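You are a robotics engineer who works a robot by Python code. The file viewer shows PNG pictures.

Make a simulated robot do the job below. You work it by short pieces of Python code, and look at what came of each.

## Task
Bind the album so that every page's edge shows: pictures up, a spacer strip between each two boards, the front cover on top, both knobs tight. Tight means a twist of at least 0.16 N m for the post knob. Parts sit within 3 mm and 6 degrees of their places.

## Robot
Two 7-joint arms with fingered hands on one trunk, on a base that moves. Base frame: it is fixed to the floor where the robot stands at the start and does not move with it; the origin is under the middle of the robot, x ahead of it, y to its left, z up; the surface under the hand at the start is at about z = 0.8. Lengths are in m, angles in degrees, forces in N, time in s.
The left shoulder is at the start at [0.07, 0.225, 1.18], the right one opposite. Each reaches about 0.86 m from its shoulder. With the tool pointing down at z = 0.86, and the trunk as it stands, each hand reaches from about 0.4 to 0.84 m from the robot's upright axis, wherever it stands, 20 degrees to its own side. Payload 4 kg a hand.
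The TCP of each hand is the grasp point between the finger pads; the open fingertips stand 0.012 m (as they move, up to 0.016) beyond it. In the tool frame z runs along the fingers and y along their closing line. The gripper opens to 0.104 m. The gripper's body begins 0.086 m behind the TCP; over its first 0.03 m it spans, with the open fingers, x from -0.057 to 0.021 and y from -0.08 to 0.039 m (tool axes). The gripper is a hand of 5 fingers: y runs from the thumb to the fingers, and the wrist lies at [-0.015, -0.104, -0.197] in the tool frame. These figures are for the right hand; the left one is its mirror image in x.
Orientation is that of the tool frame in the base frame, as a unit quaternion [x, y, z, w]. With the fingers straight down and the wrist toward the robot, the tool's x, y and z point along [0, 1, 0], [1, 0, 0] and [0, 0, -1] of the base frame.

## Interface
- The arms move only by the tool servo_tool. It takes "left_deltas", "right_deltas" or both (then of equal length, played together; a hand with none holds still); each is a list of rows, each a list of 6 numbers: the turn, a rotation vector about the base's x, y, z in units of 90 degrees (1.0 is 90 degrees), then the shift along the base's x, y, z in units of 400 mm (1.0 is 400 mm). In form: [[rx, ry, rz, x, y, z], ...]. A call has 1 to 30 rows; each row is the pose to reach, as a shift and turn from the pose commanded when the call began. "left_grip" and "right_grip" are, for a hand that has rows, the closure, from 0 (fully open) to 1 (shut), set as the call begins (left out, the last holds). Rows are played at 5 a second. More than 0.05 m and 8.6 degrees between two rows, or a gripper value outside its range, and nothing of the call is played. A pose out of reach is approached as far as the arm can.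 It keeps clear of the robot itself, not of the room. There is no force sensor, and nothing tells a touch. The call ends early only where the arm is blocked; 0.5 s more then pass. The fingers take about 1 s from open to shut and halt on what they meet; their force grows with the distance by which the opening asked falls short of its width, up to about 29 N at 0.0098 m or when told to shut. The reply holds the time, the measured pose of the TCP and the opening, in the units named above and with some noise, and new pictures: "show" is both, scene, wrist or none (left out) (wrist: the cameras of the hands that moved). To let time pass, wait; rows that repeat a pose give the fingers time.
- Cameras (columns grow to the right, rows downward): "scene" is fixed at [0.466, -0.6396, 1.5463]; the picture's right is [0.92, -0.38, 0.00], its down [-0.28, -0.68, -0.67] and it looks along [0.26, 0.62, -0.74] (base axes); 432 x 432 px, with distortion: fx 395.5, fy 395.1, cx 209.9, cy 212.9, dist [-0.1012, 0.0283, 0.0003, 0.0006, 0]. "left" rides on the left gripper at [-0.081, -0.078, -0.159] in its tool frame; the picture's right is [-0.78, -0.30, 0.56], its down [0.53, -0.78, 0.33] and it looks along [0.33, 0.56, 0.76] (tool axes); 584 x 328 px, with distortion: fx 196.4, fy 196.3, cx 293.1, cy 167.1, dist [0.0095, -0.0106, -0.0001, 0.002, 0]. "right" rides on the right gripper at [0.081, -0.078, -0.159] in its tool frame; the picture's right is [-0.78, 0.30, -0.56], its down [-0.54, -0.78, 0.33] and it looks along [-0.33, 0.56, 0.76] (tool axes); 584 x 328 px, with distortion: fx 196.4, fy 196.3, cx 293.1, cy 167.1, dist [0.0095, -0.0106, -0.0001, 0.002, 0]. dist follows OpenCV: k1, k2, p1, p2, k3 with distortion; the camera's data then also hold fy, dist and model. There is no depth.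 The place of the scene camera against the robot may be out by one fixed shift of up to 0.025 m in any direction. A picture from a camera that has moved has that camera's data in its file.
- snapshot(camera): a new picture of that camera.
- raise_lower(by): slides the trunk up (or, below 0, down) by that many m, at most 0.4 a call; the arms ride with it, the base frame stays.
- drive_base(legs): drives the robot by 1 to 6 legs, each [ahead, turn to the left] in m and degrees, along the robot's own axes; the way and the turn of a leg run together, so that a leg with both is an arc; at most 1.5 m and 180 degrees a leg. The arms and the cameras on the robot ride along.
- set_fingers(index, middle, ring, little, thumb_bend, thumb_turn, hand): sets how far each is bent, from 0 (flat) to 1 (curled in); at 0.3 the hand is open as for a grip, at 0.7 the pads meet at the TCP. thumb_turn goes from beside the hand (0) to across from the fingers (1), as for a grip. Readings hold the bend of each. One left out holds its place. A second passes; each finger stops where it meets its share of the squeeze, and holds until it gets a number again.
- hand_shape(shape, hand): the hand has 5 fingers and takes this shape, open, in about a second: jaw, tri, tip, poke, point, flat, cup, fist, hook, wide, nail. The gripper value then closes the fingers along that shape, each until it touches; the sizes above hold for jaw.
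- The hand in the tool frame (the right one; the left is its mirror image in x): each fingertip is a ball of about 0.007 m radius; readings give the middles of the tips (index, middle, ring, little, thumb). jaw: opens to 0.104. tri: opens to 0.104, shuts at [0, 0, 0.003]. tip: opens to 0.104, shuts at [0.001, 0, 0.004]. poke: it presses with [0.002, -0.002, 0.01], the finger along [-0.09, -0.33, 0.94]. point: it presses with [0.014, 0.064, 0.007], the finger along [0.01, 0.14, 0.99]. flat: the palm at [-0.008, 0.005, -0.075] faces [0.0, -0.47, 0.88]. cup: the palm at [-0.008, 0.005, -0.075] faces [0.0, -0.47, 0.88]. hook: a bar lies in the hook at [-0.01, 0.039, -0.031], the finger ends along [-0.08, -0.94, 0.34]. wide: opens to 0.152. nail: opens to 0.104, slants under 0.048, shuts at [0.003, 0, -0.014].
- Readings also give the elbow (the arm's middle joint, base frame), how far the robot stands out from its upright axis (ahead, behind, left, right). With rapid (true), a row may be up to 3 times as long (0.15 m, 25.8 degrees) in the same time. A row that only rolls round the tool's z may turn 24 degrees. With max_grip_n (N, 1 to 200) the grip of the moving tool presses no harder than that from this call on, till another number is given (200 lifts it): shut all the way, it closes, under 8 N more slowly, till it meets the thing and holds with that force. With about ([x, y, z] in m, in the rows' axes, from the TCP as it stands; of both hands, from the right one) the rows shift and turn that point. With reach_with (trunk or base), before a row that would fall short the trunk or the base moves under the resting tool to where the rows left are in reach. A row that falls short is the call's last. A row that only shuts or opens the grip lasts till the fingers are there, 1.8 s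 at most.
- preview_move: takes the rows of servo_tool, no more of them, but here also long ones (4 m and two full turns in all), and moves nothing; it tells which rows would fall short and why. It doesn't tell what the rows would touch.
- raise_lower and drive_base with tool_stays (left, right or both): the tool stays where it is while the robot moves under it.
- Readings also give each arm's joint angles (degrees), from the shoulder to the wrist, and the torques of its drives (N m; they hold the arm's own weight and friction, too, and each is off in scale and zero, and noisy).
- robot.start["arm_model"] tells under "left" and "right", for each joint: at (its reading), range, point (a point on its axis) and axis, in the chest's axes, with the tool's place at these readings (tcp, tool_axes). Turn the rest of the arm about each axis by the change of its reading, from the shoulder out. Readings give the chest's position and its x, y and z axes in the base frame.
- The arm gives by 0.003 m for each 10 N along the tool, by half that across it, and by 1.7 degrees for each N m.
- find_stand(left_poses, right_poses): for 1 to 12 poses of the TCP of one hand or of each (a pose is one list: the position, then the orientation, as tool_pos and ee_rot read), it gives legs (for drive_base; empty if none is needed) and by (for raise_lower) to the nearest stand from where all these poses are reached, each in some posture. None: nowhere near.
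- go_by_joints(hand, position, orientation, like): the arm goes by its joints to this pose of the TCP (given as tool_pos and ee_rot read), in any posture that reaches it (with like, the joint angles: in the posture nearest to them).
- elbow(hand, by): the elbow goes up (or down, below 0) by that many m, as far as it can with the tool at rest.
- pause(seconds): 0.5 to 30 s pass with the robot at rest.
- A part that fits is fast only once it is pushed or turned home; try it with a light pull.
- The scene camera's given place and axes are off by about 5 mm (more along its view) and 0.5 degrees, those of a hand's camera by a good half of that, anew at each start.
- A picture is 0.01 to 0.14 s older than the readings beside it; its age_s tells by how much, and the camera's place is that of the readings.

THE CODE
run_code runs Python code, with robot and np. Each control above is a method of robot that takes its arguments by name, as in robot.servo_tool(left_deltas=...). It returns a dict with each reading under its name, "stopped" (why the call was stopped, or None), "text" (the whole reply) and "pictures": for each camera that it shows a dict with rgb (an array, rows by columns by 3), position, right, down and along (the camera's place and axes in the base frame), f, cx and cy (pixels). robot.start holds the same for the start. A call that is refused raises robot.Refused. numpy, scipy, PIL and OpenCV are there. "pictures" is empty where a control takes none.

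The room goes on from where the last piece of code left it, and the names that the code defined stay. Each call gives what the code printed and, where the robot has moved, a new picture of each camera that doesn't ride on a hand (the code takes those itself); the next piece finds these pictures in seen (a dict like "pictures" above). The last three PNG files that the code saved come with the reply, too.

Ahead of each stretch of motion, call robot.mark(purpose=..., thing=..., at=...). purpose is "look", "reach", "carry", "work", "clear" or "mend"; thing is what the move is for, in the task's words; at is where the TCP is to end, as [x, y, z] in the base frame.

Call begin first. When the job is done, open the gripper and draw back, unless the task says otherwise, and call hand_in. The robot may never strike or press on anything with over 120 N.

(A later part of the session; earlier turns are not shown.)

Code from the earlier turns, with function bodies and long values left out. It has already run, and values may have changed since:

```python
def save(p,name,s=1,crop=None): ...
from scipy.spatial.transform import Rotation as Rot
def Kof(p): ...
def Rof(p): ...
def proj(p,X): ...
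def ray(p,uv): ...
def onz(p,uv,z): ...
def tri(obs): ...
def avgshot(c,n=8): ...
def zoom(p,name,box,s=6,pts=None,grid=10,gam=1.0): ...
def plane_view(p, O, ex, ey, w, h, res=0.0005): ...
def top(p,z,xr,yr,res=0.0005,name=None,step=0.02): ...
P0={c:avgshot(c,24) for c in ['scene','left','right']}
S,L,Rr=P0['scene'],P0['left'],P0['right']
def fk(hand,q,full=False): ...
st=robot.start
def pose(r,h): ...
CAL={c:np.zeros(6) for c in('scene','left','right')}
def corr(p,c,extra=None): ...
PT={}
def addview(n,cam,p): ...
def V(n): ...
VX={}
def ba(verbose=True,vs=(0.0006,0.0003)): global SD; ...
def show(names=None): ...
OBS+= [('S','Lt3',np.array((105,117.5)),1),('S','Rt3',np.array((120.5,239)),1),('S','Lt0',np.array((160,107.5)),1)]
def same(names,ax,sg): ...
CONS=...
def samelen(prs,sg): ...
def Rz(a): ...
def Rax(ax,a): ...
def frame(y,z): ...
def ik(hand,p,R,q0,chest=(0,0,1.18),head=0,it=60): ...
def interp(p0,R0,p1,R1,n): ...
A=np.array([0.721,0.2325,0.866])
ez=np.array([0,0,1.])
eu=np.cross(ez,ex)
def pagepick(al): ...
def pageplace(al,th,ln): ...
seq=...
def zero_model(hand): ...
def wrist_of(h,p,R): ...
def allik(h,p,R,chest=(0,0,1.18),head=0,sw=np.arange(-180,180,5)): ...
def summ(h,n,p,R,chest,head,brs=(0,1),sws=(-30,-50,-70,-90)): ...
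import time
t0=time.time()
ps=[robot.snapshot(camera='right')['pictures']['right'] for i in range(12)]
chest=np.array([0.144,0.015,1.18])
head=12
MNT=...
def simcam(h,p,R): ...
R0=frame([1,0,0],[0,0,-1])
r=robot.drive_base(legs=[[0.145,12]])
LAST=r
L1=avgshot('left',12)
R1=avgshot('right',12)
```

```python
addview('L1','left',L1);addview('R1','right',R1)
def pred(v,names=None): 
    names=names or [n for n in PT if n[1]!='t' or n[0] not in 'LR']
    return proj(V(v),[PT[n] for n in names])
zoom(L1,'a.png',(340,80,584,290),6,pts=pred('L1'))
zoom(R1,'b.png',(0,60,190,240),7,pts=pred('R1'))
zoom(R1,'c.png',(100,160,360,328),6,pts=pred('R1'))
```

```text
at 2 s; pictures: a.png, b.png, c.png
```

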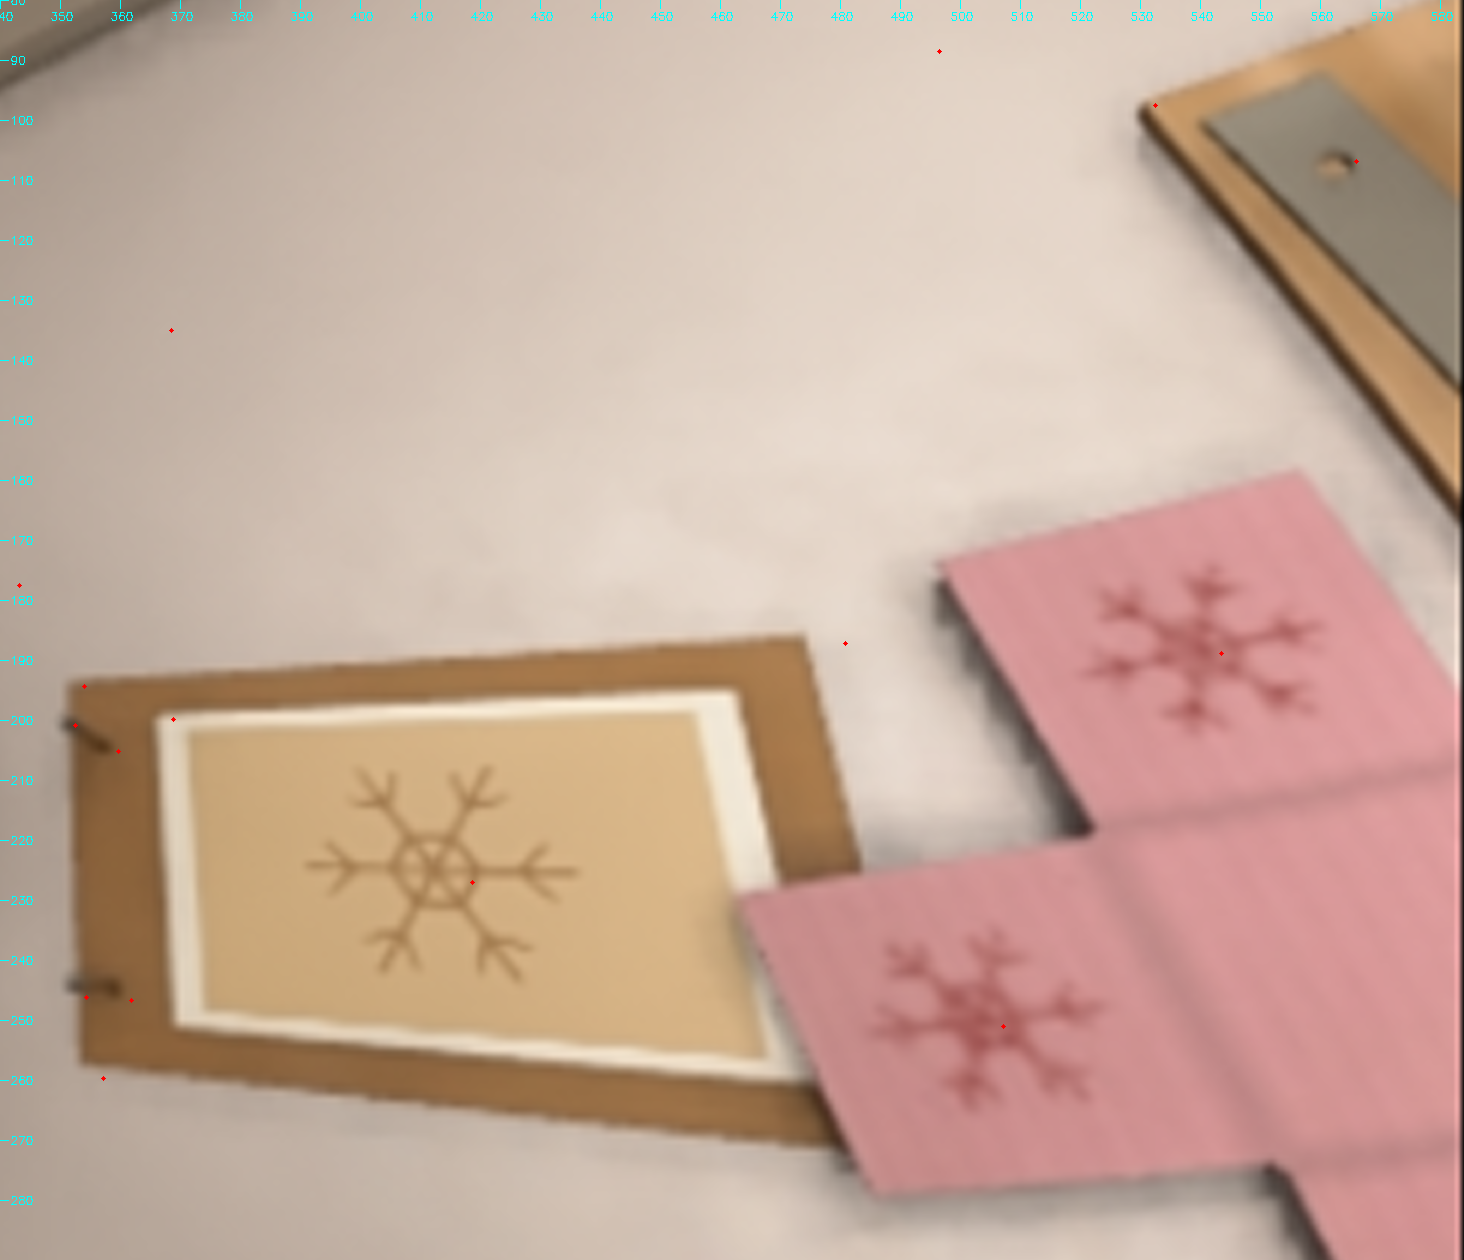

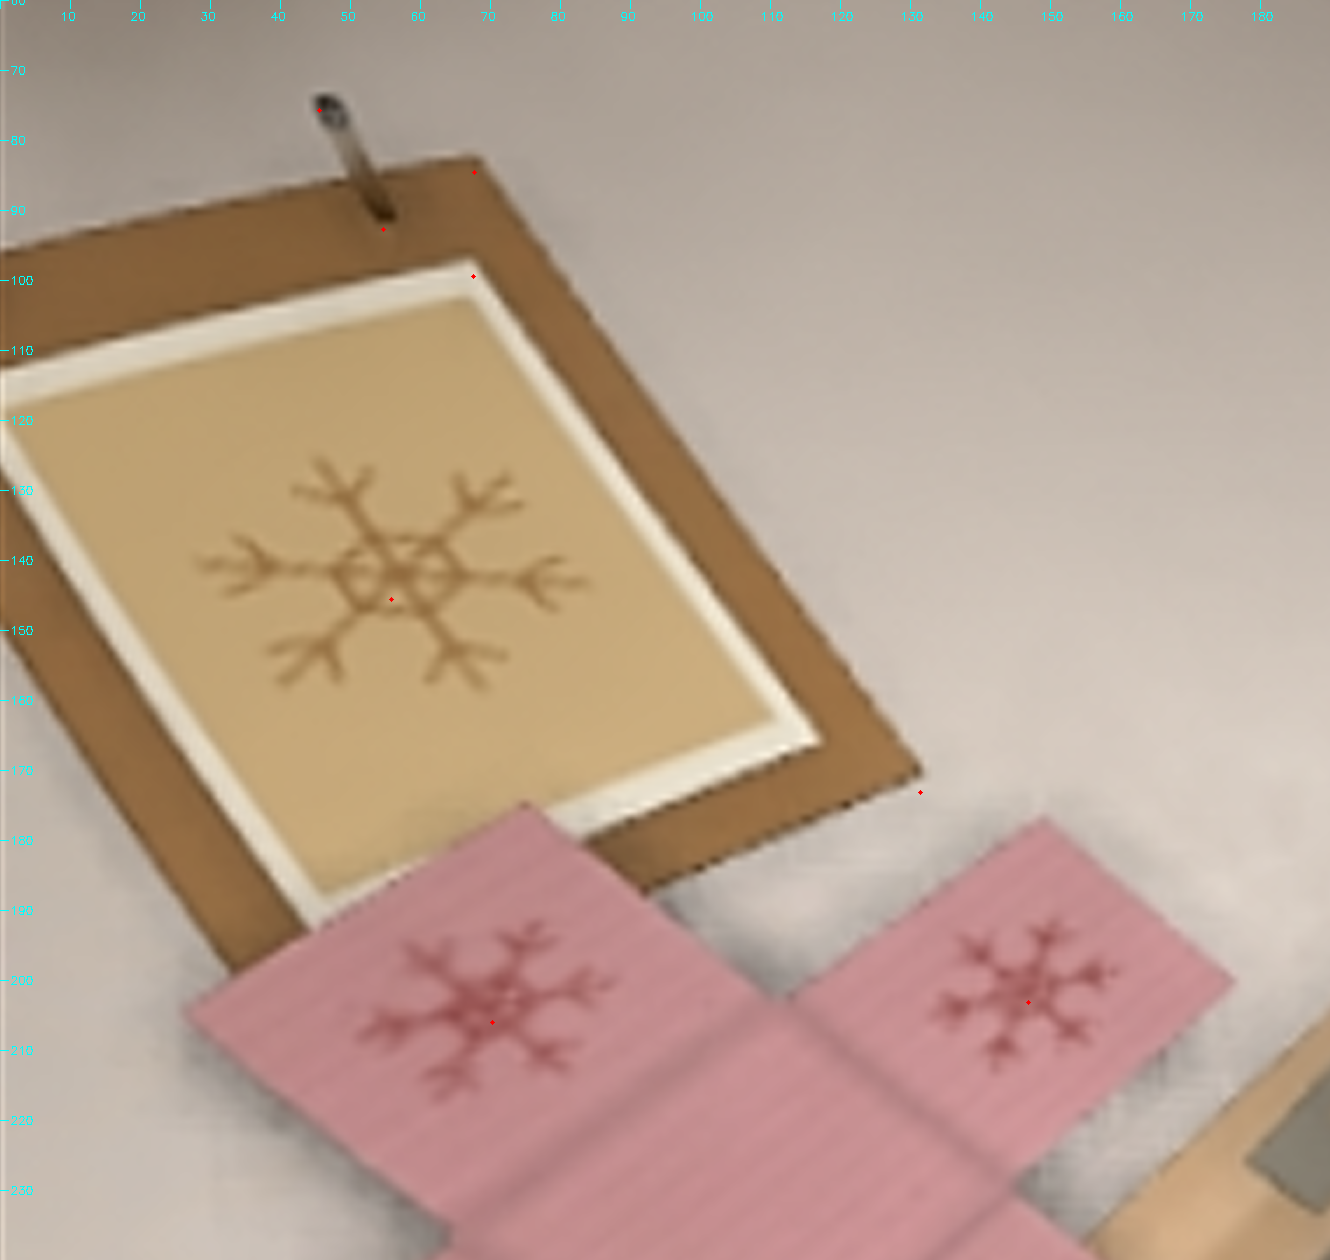

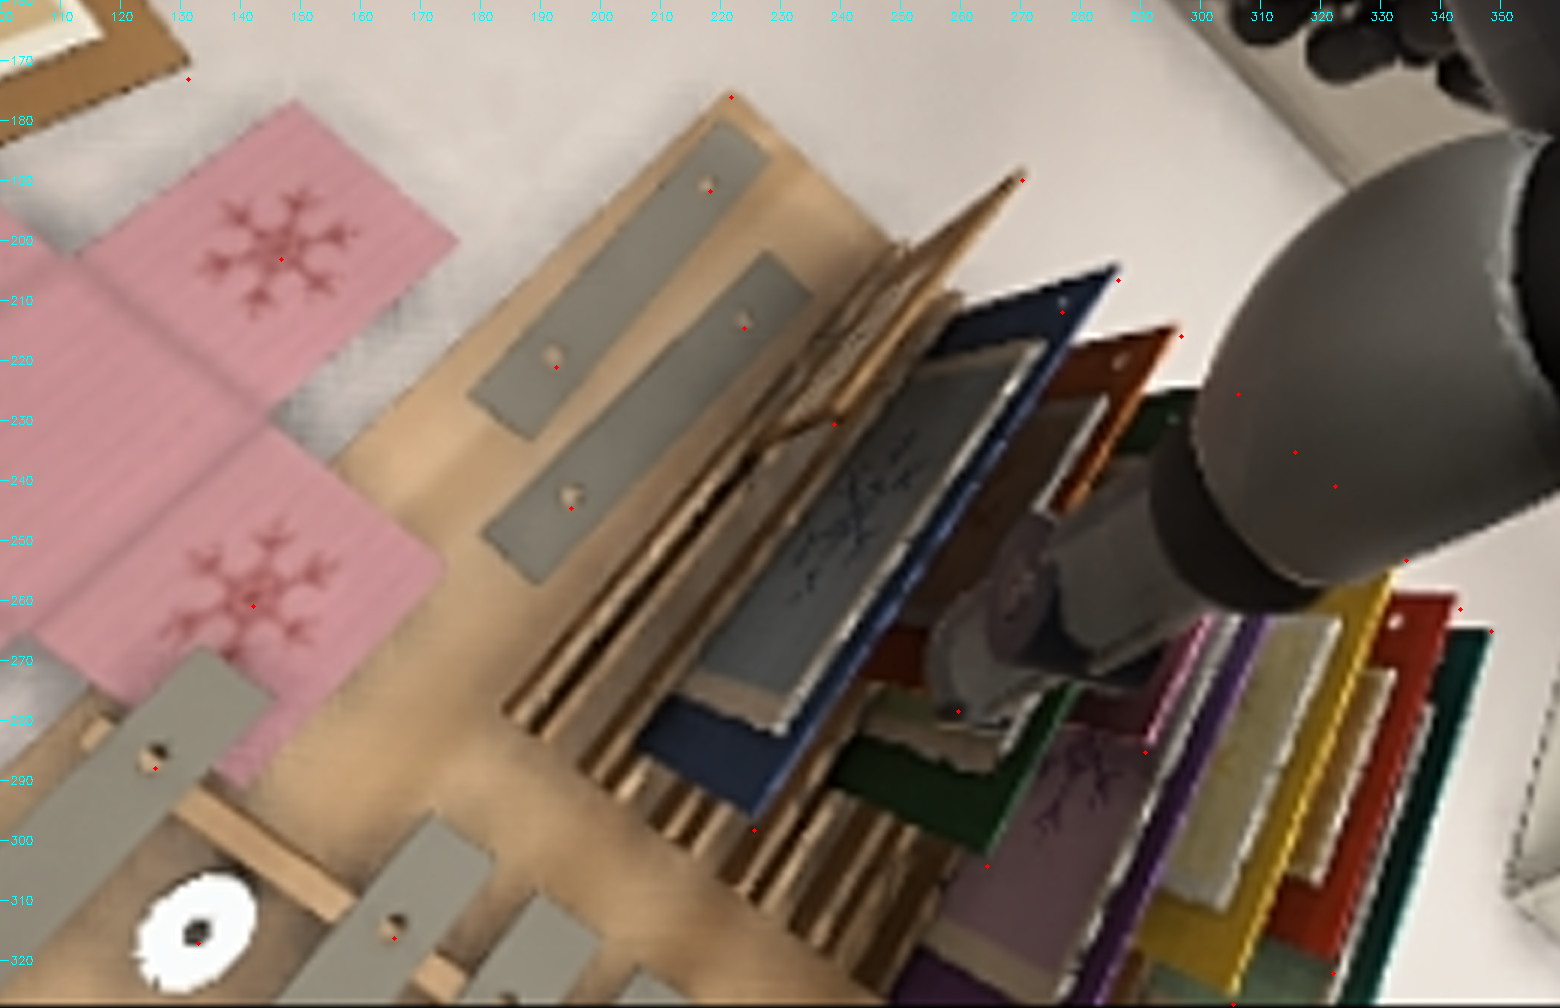

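```python
def add(v,d,sg=0.4):
    for k,uv in d.items():
        OBS[:]=[o for o in OBS if not(o[0]==v and o[1]==k)]
        OBS.append((v,k,np.array(uv,float),sg))
OBS[:]=[o for o in OBS if not(o[0]=='S' and o[1]=='teTF')]
add('L1',dict(bcFL=(351.2,193.5),bcNL=(353.3,257.3),bcFR=(474,185.7),phFL=(365.8,199.2),phNL=(369,250.7),phFR=(462.6,195),bsnow=(412.6,224.6),pk3=(540.3,188.2),pk4=(503.6,249.5),f1f=(562.4,107.4),tFL=(530,97.2),
 pFb=(357.6,204.3),pFt=(351,200.3),pNb=(359.3,244.6),pNt=(351.6,244.1),pcA=(496,173.8),pcB=(556.6,157.8),pcC=(462.7,229),pcD=(485.8,279.4)))
add('R1',dict(bcFL=(68.4,82),bcFR=(132,170.2),phFL=(67.6,97),phFR=(117.3,166),bsnow=(56.8,141.8),pk3=(147,201),pk4=(69.8,203.7),pk2=(142.2,258.6),pFb=(54.8,90.4),pFt=(46.3,74.3),
 pcA=(149.4,176.4),pcB=(176.5,200.1),pcC=(75,174.4),pcD=(26.4,204.8),tFL=(222,174.7),f1f=(218,190.4),f1n=(192.3,219.4),f2f=(223.9,213.2),f2n=(195.1,242.6),s1f=(125.3,286.2),s2f=(165.6,314.4),knobB=(133,315.3)))
add('R1',dict(covTF=(270.5,187.8),covTN=(239,229.3),bluTF=(286.4,204),bluTN=(225.6,296.3),bluH=(277,210.1),orTF=(296.4,214.2),grTN=(264.6,302.4),reTF=(342.8,259.2),teTF=(348.6,264.8),reTN=(321.8,320),yeTN=(305.6,325.6),piTN=(291,283.5)),0.7)
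add('L0',dict(phNL=(299,224.5),pcA=(366.2,149.3),pcB=(396.3,131.6),pcC=(351,191.6),pcD=(365.4,221.6),phFR=(350.2,168.4)))
add('R0',dict(pcA=(135.4,84.8),pcB=(165.4,106.6),pcC=(69,79),phFR=(104.4,75.8)))
add('S',dict(phNL=(155.7,157.4)))
CONS.append(same(['phFL','phNL','phFR','bsnow'],2,0.0003))
ba();show([n for n in sorted(PT) if n[:2] not in('Lt','Rt')])
print(np.linalg.norm(PT['s1n']-PT['s1f']),VX)
```

```text
cost 110.03745303087611 n 288
scene [ 0.18 -0.04  0.17] [13.4 -4.7 11.2] sd [0.14 0.17 0.16] [2.8 2.2 2. ]
left [0.33 0.15 0.4 ] [-2.3  4.4  3.6] sd [0.16 0.15 0.12] [1.  1.1 1.6]
right [-0.06 -0.4   0.1 ] [-0.2  3.1  6.6] sd [0.14 0.16 0.09] [1.  0.9 1.7]
bcFL [0.7943 0.2378 0.8073] [1.6 1.2 2.1]
bcFR [0.7448 0.0411 0.8072] [1.5 0.8 2.1]
bcNL [0.6693 0.2687 0.8074] [1.5 1.3 2.1]
bluH [ 0.8309 -0.2156  0.916 ] [2.  1.1 2.2]
bluTF [ 0.8417 -0.2171  0.9406] [2.  1.2 1.7]
bluTN [ 0.664  -0.2104  0.9407] [1.5 0.8 1.7]
bsnow [0.7055 0.1485 0.809 ] [1.4 0.9 2. ]
covTF [ 0.8446 -0.1708  0.9405] [1.9 0.9 1.7]
covTN [ 0.7477 -0.1679  0.9407] [1.6 0.8 1.7]
f1f [ 0.8201 -0.104   0.8149] [1.7 0.8 1.9]
f1n [ 0.7402 -0.1069  0.815 ] [1.6 0.8 1.9]
f2f [ 0.7894 -0.1482  0.8149] [1.7 0.8 1.9]
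f2n [ 0.7098 -0.142   0.8149] [1.5 0.8 1.9]
grTF [ 0.8395 -0.2766  0.9407] [2.2 1.4 1.8]
grTN [ 0.686  -0.2709  0.9409] [1.6 1.  1.7]
knobA [ 0.5003 -0.1376  0.8248] [1.3 0.7 1.9]
knobB [ 0.5793 -0.1392  0.8248] [1.4 0.7 1.9]
orTF [ 0.8409 -0.2473  0.9407] [2.  1.2 1.7]
orTN [ 0.7106 -0.2418  0.941 ] [1.7 1.  1.7]
pFb [0.767  0.2315 0.8077] [1.5 1.1 2.1]
pFt [0.767  0.2314 0.8529] [1.5 1.1 2.1]
pNb [0.6895 0.2508 0.8074] [1.4 1.1 2.1]
pNt [0.6895 0.2508 0.8529] [1.4 1.1 2.1]
pcA [0.7526 0.0108 0.8159] [1.5 0.7 2.1]
pcB [ 0.7499 -0.0579  0.8164] [1.6 0.8 2.1]
pcC [0.6836 0.0846 0.8169] [1.4 0.8 2.1]
pcD [0.6149 0.0869 0.8155] [1.3 0.7 2.2]
phFL [0.7728 0.2114 0.809 ] [1.5 1.1 2. ]
phFR [0.7347 0.0616 0.809 ] [1.5 0.8 2. ]
phNL [0.6761 0.2349 0.8089] [1.4 1.1 2. ]
piTF [ 0.8376 -0.3067  0.9406] [2.3 1.4 1.8]
piTN [ 0.7317 -0.3008  0.9408] [1.7 1.1 1.7]
pk1 [ 0.5746 -0.0168  0.8163] [1.3 0.7 2. ]
pk2 [ 0.643  -0.0899  0.8163] [1.4 0.7 2. ]
pk3 [ 0.7165 -0.0224  0.8163] [1.5 0.7 1.9]
pk4 [0.6479 0.0515 0.8158] [1.3 0.7 1.9]
puTF [ 0.8382 -0.3273  0.9407] [2.3 1.4 1.8]
puTN [ 0.6493 -0.3203  0.9408] [2.  1.4 1.8]
reTF [ 0.8356 -0.3961  0.9407] [2.1 1.5 1.8]
reTN [ 0.7157 -0.3907  0.9407] [1.8 1.3 1.7]
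s1f [ 0.6031 -0.1006  0.8241] [1.4 0.7 1.9]
s1n [ 0.5233 -0.0977  0.8241] [1.3 0.7 1.9]
s2f [ 0.6001 -0.1799  0.8242] [1.4 0.7 1.9]
s2n [ 0.5202 -0.1773  0.8241] [1.3 0.9 1.9]
s3f [ 0.5984 -0.2197  0.8242] [1.4 0.8 1.9]
s3n [ 0.5186 -0.2166  0.8241] [1.4 0.9 1.9]
s4f [ 0.597  -0.2592  0.8241] [1.5 1.  1.9]
s4n [ 0.5171 -0.2562  0.8241] [1.4 1.  1.9]
s5f [ 0.5955 -0.298   0.8241] [1.5 1.  1.9]
s5n [ 0.5157 -0.2954  0.8241] [1.4 1.  1.9]
s6f [ 0.5938 -0.3378  0.8241] [1.6 1.1 1.9]
s6n [ 0.5139 -0.3353  0.8241] [1.5 1.1 1.9]
s7f [ 0.5908 -0.3791  0.8241] [1.6 1.1 1.9]
s7n [ 0.5108 -0.3766  0.8241] [1.5 1.2 1.9]
tFL [ 0.8573 -0.0858  0.8095] [1.9 1.  2.1]
tNL [ 0.4807 -0.0717  0.8095] [1.3 0.9 2.2]
tNR [ 0.4662 -0.4365  0.8094] [1.7 1.5 2.2]
teTF [ 0.8349 -0.4157  0.9407] [2.5 2.5 1.8]
teTN [ 0.6674 -0.4095  0.9407] [1.9 1.4 1.8]
yeTF [ 0.8355 -0.3665  0.9406] [2.3 1.4 1.8]
yeTN [ 0.6938 -0.3604  0.9409] [1.7 1.2 1.7]
0.07987641779381166 {'L0': array([0.0003, 0.    , 0.    , 0.    , 0.0001, 0.0001]), 'R0': array([-0.0002,  0.0002, -0.    , -0.0001, -0.0001, -0.0001]), 'L1': array([-0.0002, -0.    ,  0.    , -0.0001, -0.0001, -0.    ]), 'R1': array([ 0.0002, -0.0003,  0.0001,  0.0001,  0.0001,  0.0002])}
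at 2 s; pictures: none, as the robot has not moved
```

```python
for h in MNT:
    u,s_,vt=np.linalg.svd(MNT[h][1]); MNT[h]=(MNT[h][0],u@vt)
def toolof(h,pic):
    R=Rof(pic).T@MNT[h][1]; return np.array(pic['position'])-R@MNT[h][0],R
for h,a,b in(('left',L,L1),('right',Rr,R1)):
    p0,R0_=toolof(h,a);p1,R1_=toolof(h,b); dR=R1_@R0_.T
    print(h,p0,p1,np.degrees(Rot.from_matrix(dR).as_rotvec()),p1-dR@p0, 'read',pose(st,h)[0]-p0,pose(LAST,h)[0]-p1)
add('L0',dict(pi1=(416.6,157.4),pi2=(442.6,189.6),pi3=(401,206.8),pi4=(381.6,175.6)))
add('R0',dict(pi1=(143,125),pi2=(114,150.4),pi3=(73.6,127),pi4=(108,104)))
add('L1',dict(pi4=(522.7,218),pi3=(552,273.6)))
add('R1',dict(pi4=(112,202.6),pi1=(144.6,229.3),pi3=(64.6,236.4)))
ba(False);show(['pi1','pi2','pi3','pi4','pcA','pcB','pcC','pcD'])
CMD={'left':toolof('left',L1),'right':toolof('right',R1)}
from scipy.interpolate import CubicSpline
def path_rows(h,wps,vmax=0.04,wmax=8.0,ease=True,nmin=1):
    """smooth path from commanded pose through waypoints; returns absolute poses"""
    p0,R0=CMD[h]; pts=[(p0,R0)]+[(np.array(p,float),R) for p,R in wps]
    dense=[(p0,R0)]
    for (a,Ra),(b,Rb) in zip(pts[:-1],pts[1:]):
        c=max(np.linalg.norm(b-a)/vmax,np.degrees(Rot.from_matrix(Rb@Ra.T).magnitude())/wmax)
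        dense+=interp(a,Ra,b,Rb,max(1,int(np.ceil(c*10))))
    Pp=np.array([d[0] for d in dense]);Q=Rot.from_matrix([d[1] for d in dense]).as_quat()
    for i in range(1,len(Q)):
        if Q[i]@Q[i-1]<0:Q[i]*=-1
    if len(wps)>1:
        for k in range(25):
            Pp[1:-1]=(Pp[:-2]+2*Pp[1:-1]+Pp[2:])/4;Q[1:-1]=(Q[:-2]+2*Q[1:-1]+Q[2:])/4
    RR=Rot.from_quat(Q)
    c=np.maximum(np.linalg.norm(np.diff(Pp,axis=0),axis=1)/vmax,np.degrees((RR[1:]*RR[:-1].inv()).magnitude())/wmax)+1e-9
    s=np.r_[0,np.cumsum(c)];T=s[-1]
    n=max(nmin,int(np.ceil(T+(1.0 if ease and T>1.5 else 0))))
    w=np.ones(n)
    if ease and n>=3: w[0]=w[-1]=0.5
    ss=np.cumsum(w)/w.sum()*T
    out=[]
    for x in ss:
        p=np.array([np.interp(x,s,Pp[:,k]) for k in range(3)]);q=np.array([np.interp(x,s,Q[:,k]) for k in range(4)])
        out.append((p,Rot.from_quat(q).as_matrix()))
    return out
def to_rows(h,poses):
    p0,R0=CMD[h]
    return [np.r_[np.degrees(Rot.from_matrix(R@R0.T).as_rotvec())/90,(p-p0)/0.4].tolist() for p,R in poses]
LOG=[]
def brief(r,hs):
    s='t %.1f stopped=%s'%(r['t'],r['stopped'])
    for h in hs:
        p,R=pose(r,h); s+='\n %s p=%s dp=%s dR=%s w=%.4f q=%s elbow=%s'%(h,p,((p-CMD[h][0])*1000).round(1),np.degrees(Rot.from_matrix(R@CMD[h][1].T).as_rotvec()).round(2),r[h+'_grip_width'],r[h+'_joint angles'],r[h+'_elbow'])
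    extra=[l for l in r['text'].split('\n') if l.split(':')[0] not in r]
    if extra: s+='\n '+' | '.join(extra)
    print(s)
def play(poses,grip=None,quiet=False,**kw):
    """poses: dict hand -> list of absolute poses"""
    global LAST
    n=max(len(v) for v in poses.values())
    poses={h:v+[v[-1]]*(n-len(v)) for h,v in poses.items()}
    for i in range(0,n,30):
        a=dict(kw)
        for h,v in poses.items():
            a[h+'_deltas']=to_rows(h,v[i:i+30])
            if grip and h in grip and i==0: a[h+'_grip']=float(grip[h])
        r=robot.servo_tool(**a); LAST=r; LOG.append(r)
        for h,v in poses.items(): CMD[h]=v[min(i+30,n)-1]
        if r['stopped']:
            brief(r,poses); print(r['text'])
            for h in poses: CMD[h]=pose(r,h)
            raise RuntimeError('stopped: %s'%r['stopped'])
    if not quiet: brief(r,poses)
    return r
def move(h,wps,grip=None,vmax=0.04,wmax=8.0,nmin=1,quiet=False,**kw):
    return play({h:path_rows(h,wps,vmax,wmax,nmin=nmin)},None if grip is None else {h:grip},quiet,**kw)
def prev(h,wps,**k):
    ps=path_rows(h,wps,**k); idx=np.unique(np.linspace(0,len(ps)-1,min(30,len(ps))).round().astype(int))
    r=robot.preview_move(**{h+'_deltas':to_rows(h,[ps[i] for i in idx])}); print(len(ps),'rows:',r['text']); return r
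A=(PT['pFt']+PT['pNt'])/2; ex=PT['pFt']-PT['pNt'];ex[2]=0;ex/=np.linalg.norm(ex);eu=np.cross(ez,ex)
print(A,ex,eu)
chest=np.array(LAST['chest position']);head=11.7
Robs=Rz(-36)@Rax([0,1,0],-40)@frame([1,0,0],-ez); pobs=A-Robs@np.array([-0.132,-0.035,0.04])
c=corr(simcam('left',pobs,Robs),CAL['left']);print(pobs,c['position'],proj(c,[PT[k] for k in('pNt','pFt','pNb','pFb','bcFR','bcNL','pcD')]+[PT['pNt']+[0,0,0.03]]).round(0).tolist())
prev('left',[(pobs,Robs)])
# joint-space path of the right arm to a hover over strip 1
Rs=frame([0.036,1,0],-ez)
for ph in([0.56,-0.10,1.0],[0.55,-0.377,1.0]):
  for o in allik('right',np.array(ph),Rs,chest,head,sw=(-60,-80)):
    if o[1]==0 and o[3][0]<100:
        q0=np.array(LAST['right_joint angles']); print(o[3].round(0),o[4].round(2),[ (Rz(head)@fk('right',q0+(o[3]-q0)*t)[0]+chest).round(2).tolist() for t in np.linspace(0,1,7)])
```

```text
left [0.6046 0.0855 1.0719] [0.718  0.2201 1.0719] [ 0.04    0.0151 11.7135] [ 0.143   0.0144 -0.    ] read [ 0.0013 -0.0002  0.0001] [0.0009 0.0018 0.0007]
right [ 0.5558 -0.2828  1.1168] [ 0.745  -0.1497  1.1186] [-0.0555  0.021  11.7387] [0.143  0.0131 0.0018] read [-0.0002  0.0012  0.0007] [-0.0003  0.0008 -0.0003]
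pi1 [ 0.6797 -0.0562  0.8185] [1.5 0.7 2.7]
pi2 [ 0.6078 -0.0541  0.818 ] [1.4 0.7 2.6]
pi3 [0.6117 0.0175 0.8143] [1.3 0.7 2. ]
pi4 [0.6829 0.0136 0.815 ] [1.4 0.7 2. ]
pcA [0.7527 0.0107 0.8158] [1.5 0.7 2.1]
pcB [ 0.7499 -0.058   0.8164] [1.6 0.8 2.1]
pcC [0.6837 0.0845 0.8167] [1.4 0.8 2.1]
pcD [0.615  0.0869 0.8153] [1.3 0.7 2.2]
[0.7283 0.2412 0.8527] [ 0.9699 -0.2436  0.    ] [ 0.2436  0.9699 -0.    ]
[0.8068 0.3473 0.9059] [0.6326 0.3806 0.9749] [[541.0, 180.0], [430.0, 162.0], [561.0, 232.0], [450.0, 195.0], [547.0, 88.0], [599.0, 264.0], [222.0, 184.0], [525.0, 140.0]]
9 rows: every row is in reach
left fingertips at the last pose, as now bent (base frame): [[0.842, 0.317, 0.941], [0.853, 0.329, 0.941], [0.862, 0.344, 0.945], [0.859, 0.365, 0.957], [0.773, 0.374, 0.867]]
[ 37.  59. -23. 129.  95. -85. -21.] [ 0.43 -0.44  1.05] [[0.74, -0.15, 1.12], [0.66, -0.0, 1.17], [0.6, 0.03, 1.32], [0.68, -0.04, 1.4], [0.78, -0.09, 1.3], [0.74, -0.08, 1.11], [0.56, -0.1, 1.0]]
[ 65.  73. -59. 129. 104. -66. -24.] [ 0.43 -0.47  1.14] [[0.74, -0.15, 1.12], [0.65, -0.01, 1.16], [0.59, 0.03, 1.28], [0.65, 0.0, 1.36], [0.75, -0.04, 1.29], [0.73, -0.07, 1.11], [0.56, -0.1, 1.0]]
[ -27.   66.   51.  105.  111. -104.  -66.] [ 0.28 -0.5   1.07] [[0.74, -0.15, 1.12], [0.69, -0.04, 1.18], [0.7, -0.11, 1.34], [0.8, -0.31, 1.35], [0.83, -0.45, 1.19], [0.74, -0.44, 1.02], [0.55, -0.38, 1.0]]
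at 2 s; pictures: scene
```

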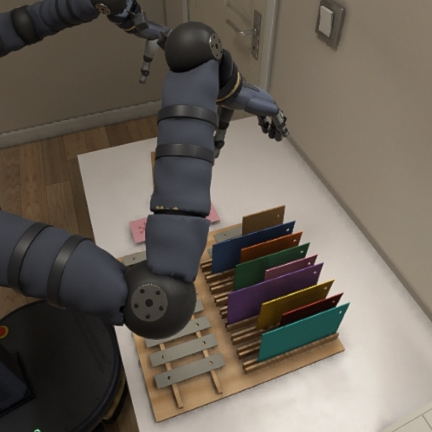

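```python
robot.mark(purpose='look',thing='the two posts of the album, to guide the holes onto them',at=pobs.tolist())
r=move('left',[(pobs,Robs)],grip=0.8,show='wrist')
print(toolof('left',r['pictures']['left'])[0],pose(r,'left')[0])
L2=avgshot('left',16); print(toolof('left',L2)[0])
addview('L2','left',L2)
save(L2,'l.png',2.5)
zoom(L2,'a.png',(400,60,584,280),6,pts=pred('L2'))
```

```text
t 4.3 stopped=None
 left p=[0.8086 0.3498 0.9075] dp=[1.8 2.5 1.6] dR=[ 0.09  0.05 -0.09] w=0.0213 q=[47.2, 35.5, -41.1, 62.3, 119.5, -38.2, -72.4] elbow=[0.3409, 0.4724, 1.0026]
[0.8068 0.3504 0.9071] [0.8086 0.3498 0.9075]
[0.8068 0.3504 0.9071]
at 4 s; pictures: scene, l.png, a.png
```

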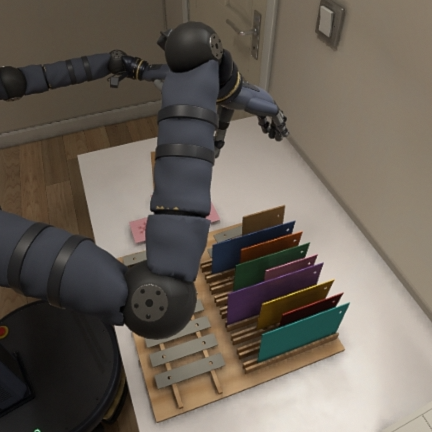

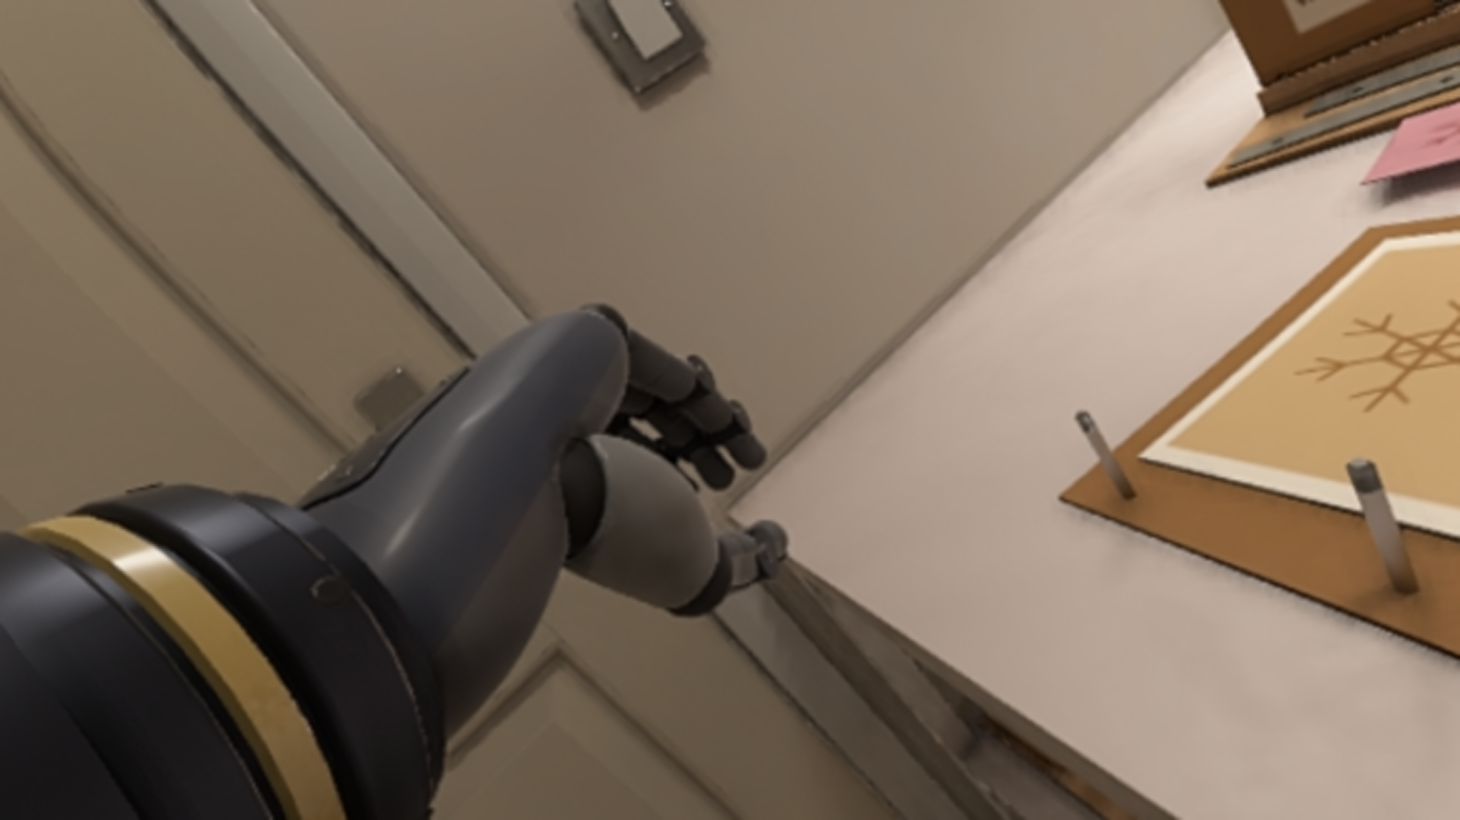

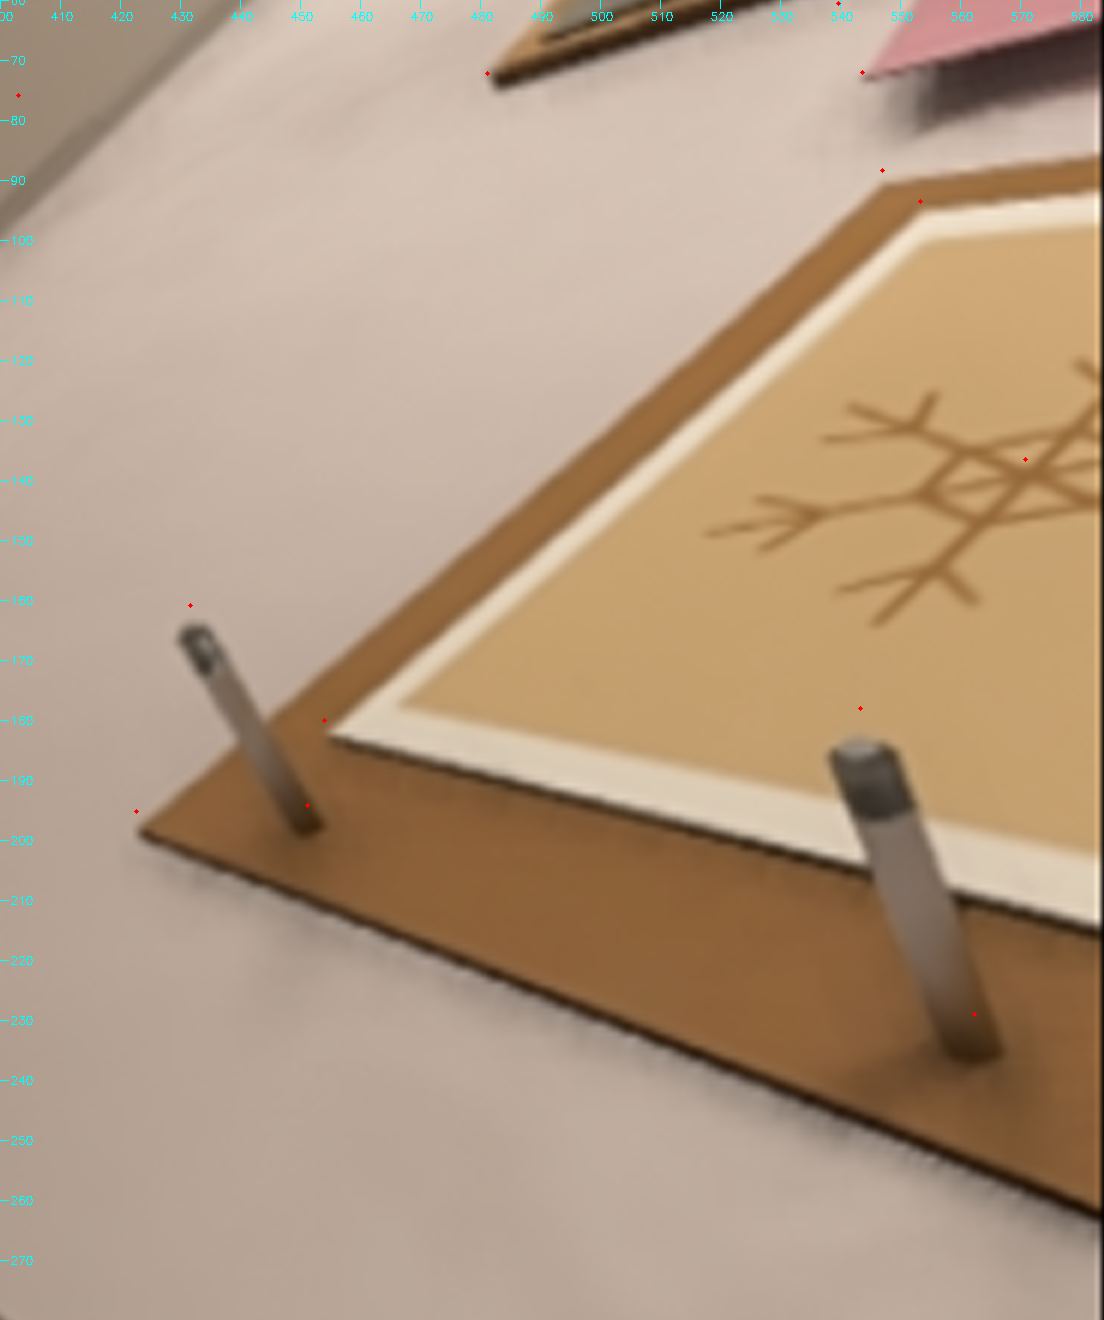

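```python
add('L2',dict(bcFL=(422.7,198.4),bcFR=(547.2,90.8),phFL=(454.4,182.1),phFR=(553.4,95.2),bsnow=(571.6,139),pcA=(543.2,73.3),tFL=(481.2,72.8),pFb=(451.4,197.6),pFt=(432.4,164.8),pNb=(562,234.7),pNt=(543.2,184.4)))
ba(True,vs=(0.001,0.0007));show(['pFt','pNt','pFb','pNb','bcFL','bcFR','bcNL','phFL','s1n','s1f','s7n','s7f','knobA','knobB','f1n','pcA','puTN']);print(VX)
print(np.linalg.norm(PT['pFt']-PT['pNt']))
top(V('R0'),PT['s1n'][2],(0.46,0.66),(-0.45,-0.05),0.0003,'a.png',0.01)
top(V('S'),PT['s1n'][2],(0.46,0.66),(-0.45,-0.05),0.0003,'b.png',0.01)
```

```text
cost 124.32592622545093 n 324
scene [ 0.28 -0.11  0.12] [13.1 -5.3 10.7] sd [0.13 0.17 0.16] [2.7 2.1 2.3]
left [0.31 0.03 0.31] [-3.   3.7  5. ] sd [0.14 0.11 0.1 ] [1.  1.  1.2]
right [ 0.05 -0.43  0.09] [-0.5  2.4  7.4] sd [0.14 0.15 0.1 ] [1.1 1.  1.5]
pFt [0.7686 0.2326 0.8496] [1.  0.9 1.1]
pNt [0.6912 0.2524 0.8496] [1.  0.9 1.1]
pFb [0.7687 0.2327 0.8044] [1.  0.9 1.1]
pNb [0.6912 0.2524 0.804 ] [1.  0.9 1.2]
bcFL [0.7963 0.2391 0.8039] [1.1 0.9 1.2]
bcFR [0.7461 0.0412 0.8039] [0.9 0.7 1.2]
bcNL [0.6707 0.2702 0.804 ] [1.3 1.3 1.2]
phFL [0.7742 0.2118 0.8068] [1.  0.9 1.1]
s1n [ 0.5238 -0.0977  0.8226] [1.  0.7 1.3]
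s1f [ 0.6038 -0.1006  0.8226] [0.9 0.6 1.3]
s7n [ 0.5109 -0.377   0.8226] [1.3 1.1 1.3]
s7f [ 0.591  -0.3797  0.8226] [1.2 1.1 1.3]
knobA [ 0.5006 -0.1376  0.8232] [1.1 0.7 1.4]
knobB [ 0.5798 -0.1393  0.8232] [1.  0.6 1.4]
f1n [ 0.741  -0.1072  0.8133] [1.  0.7 1.3]
pcA [0.7539 0.0108 0.8142] [0.9 0.7 1.2]
puTN [ 0.6498 -0.3207  0.9395] [1.8 1.4 1.3]
{'L0': array([0.0006, 0.0001, 0.0005, 0.0003, 0.0005, 0.0001]), 'R0': array([-0.0001,  0.0001,  0.0001, -0.0001, -0.    , -0.0004]), 'L1': array([-0.0002,  0.    , -0.    , -0.0003, -0.0002, -0.0001]), 'R1': array([ 0.0001, -0.0004, -0.0001,  0.0001,  0.0001,  0.0006]), 'L2': array([-0.0001, -0.0001, -0.0003, -0.0001, -0.0001,  0.0001])}
0.07993839190701806
at 4 s; pictures: a.png, b.png
```

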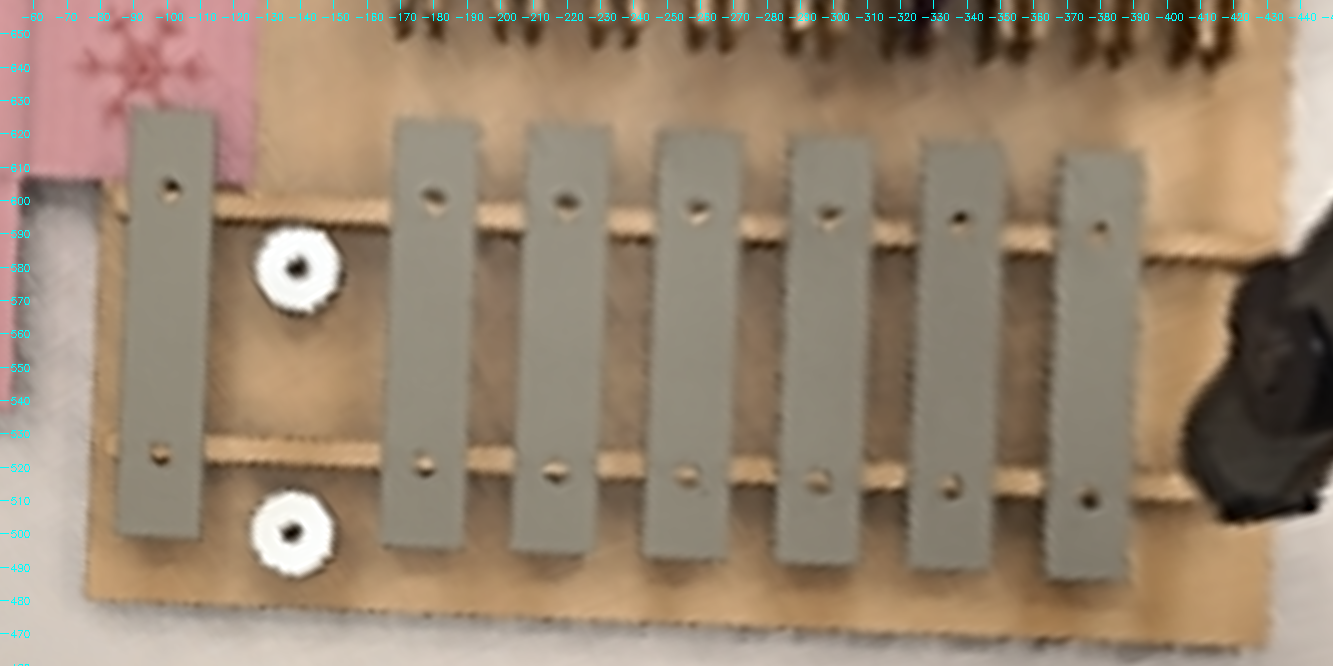

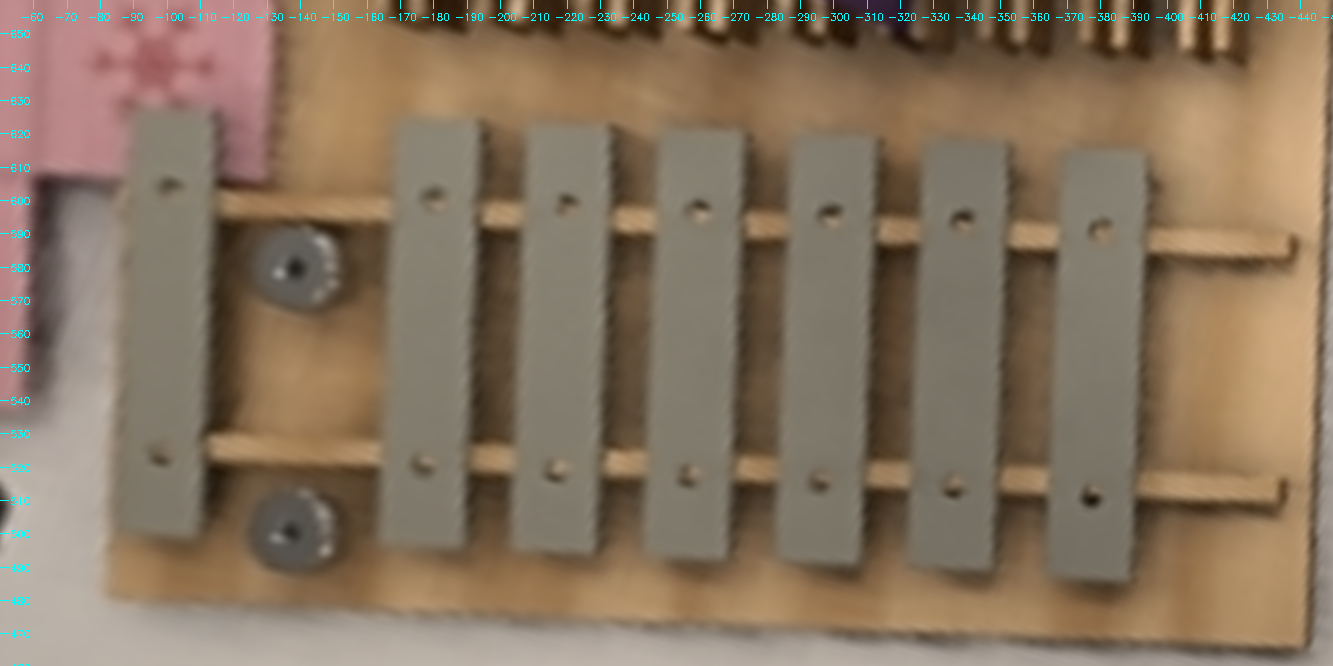

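```python
A=(PT['pFt']+PT['pNt'])/2; ex=PT['pFt']-PT['pNt'];ex[2]=0;ex/=np.linalg.norm(ex);eu=np.cross(ez,ex)
def stripframe(i):
    a,b=PT['s%dn'%i],PT['s%df'%i]; d=b-a;d[2]=0;d/=np.linalg.norm(d)
    return (a+b)/2,d,frame(np.cross(ez,d),-ez)
c1,d1,Rs=stripframe(1)
ph=c1-0.009*d1+[0,0,0.13]
o=[o for o in allik('right',ph,Rs,chest,head,sw=(-60,)) if o[1]==0 and o[3][0]<100][0]; print(o)
robot.mark(purpose='reach',thing='first spacer strip',at=(c1-0.009*d1).tolist())
try:
    r=robot.go_by_joints(hand='right',position=ph.tolist(),orientation=Rot.from_matrix(Rs).as_quat().tolist(),like=o[3].tolist())
    CMD['right']=(ph,Rs);LAST=r;brief(r,['right'])
    R2=avgshot('right',12);addview('R2','right',R2);zoom(R2,'a.png',(0,0,584,328),2.6,pts=pred('R2'),grid=20)
except robot.Refused as e: print('refused',e)
```

```text
(-60, 0, np.float64(14.495936014359557), array([ 26.4825,  57.3467, -20.4911, 129.5041,  88.5407, -81.7502, -24.8258]), array([ 0.4102, -0.4404,  1.023 ]))
t 10.2 stopped=None
 right p=[ 0.5533 -0.0991  0.9526] dp=[-1.5 -0.3  0. ] dR=[ 0.    0.23 -0.3 ] w=0.1037 q=[26.7, 58.6, -21.2, 129.7, 89.3, -80.6, -24.7] elbow=[0.4085, -0.4448, 1.0296]
at 10 s; pictures: scene, a.png
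```

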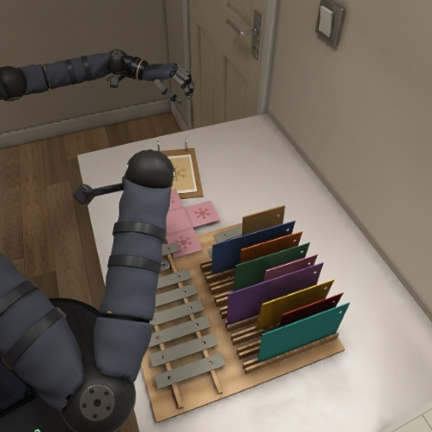

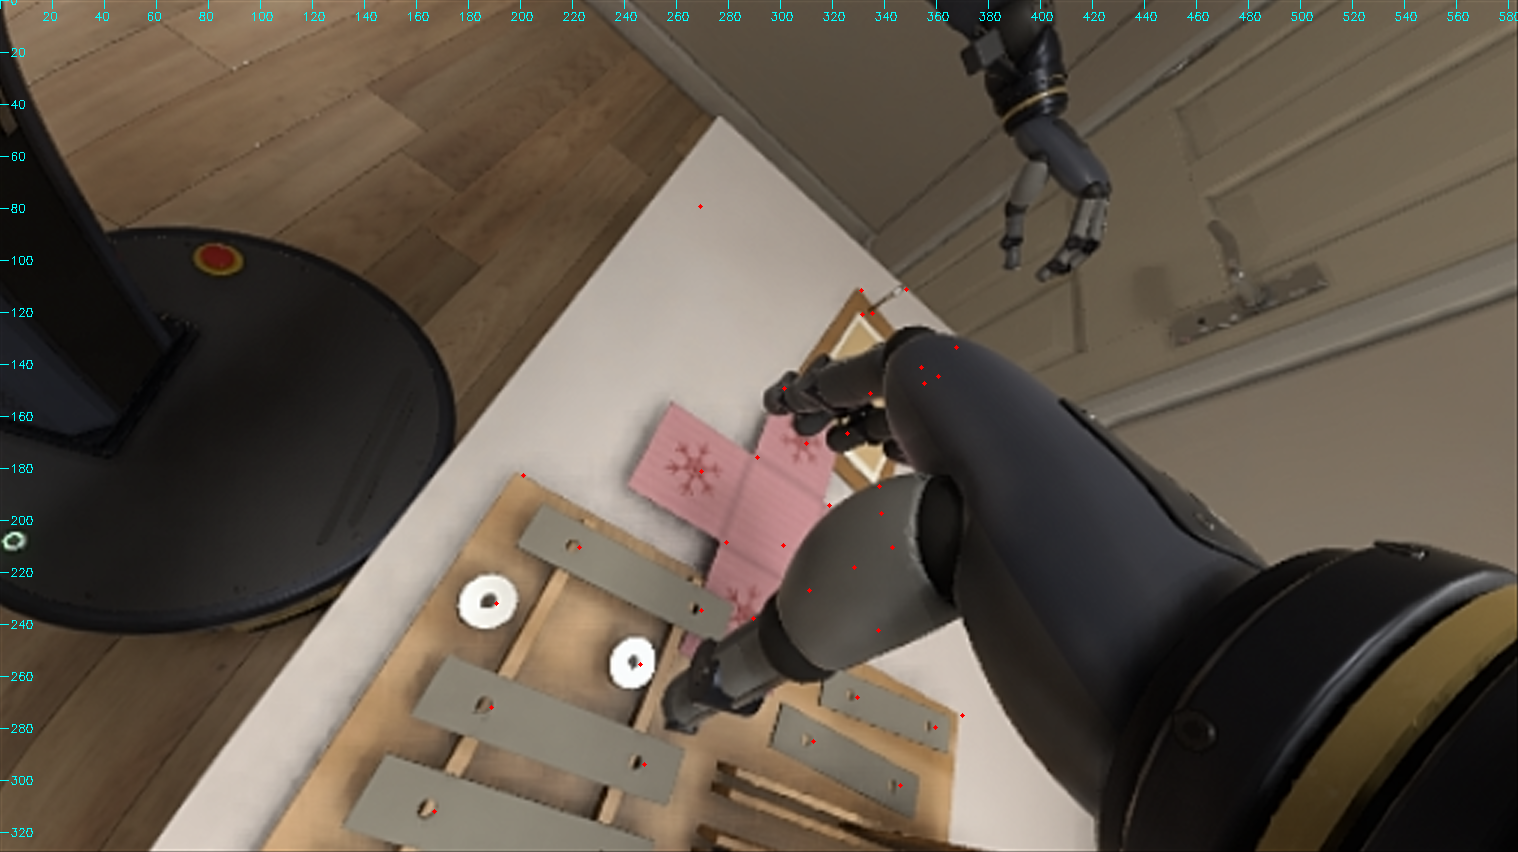

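```python
print(toolof('right',R2)[0]-ph, np.degrees(Rot.from_matrix(toolof('right',R2)[1]@Rs.T).as_rotvec()))
zoom(R2,'a.png',(130,170,290,328),9,pts=pred('R2'))
zoom(R2,'b.png',(270,90,400,328),6,pts=pred('R2'))
```

```text
[-0.0019 -0.0007 -0.0008] [ 0.0084  0.2087 -0.071 ]
at 10 s; pictures: a.png, b.png
```

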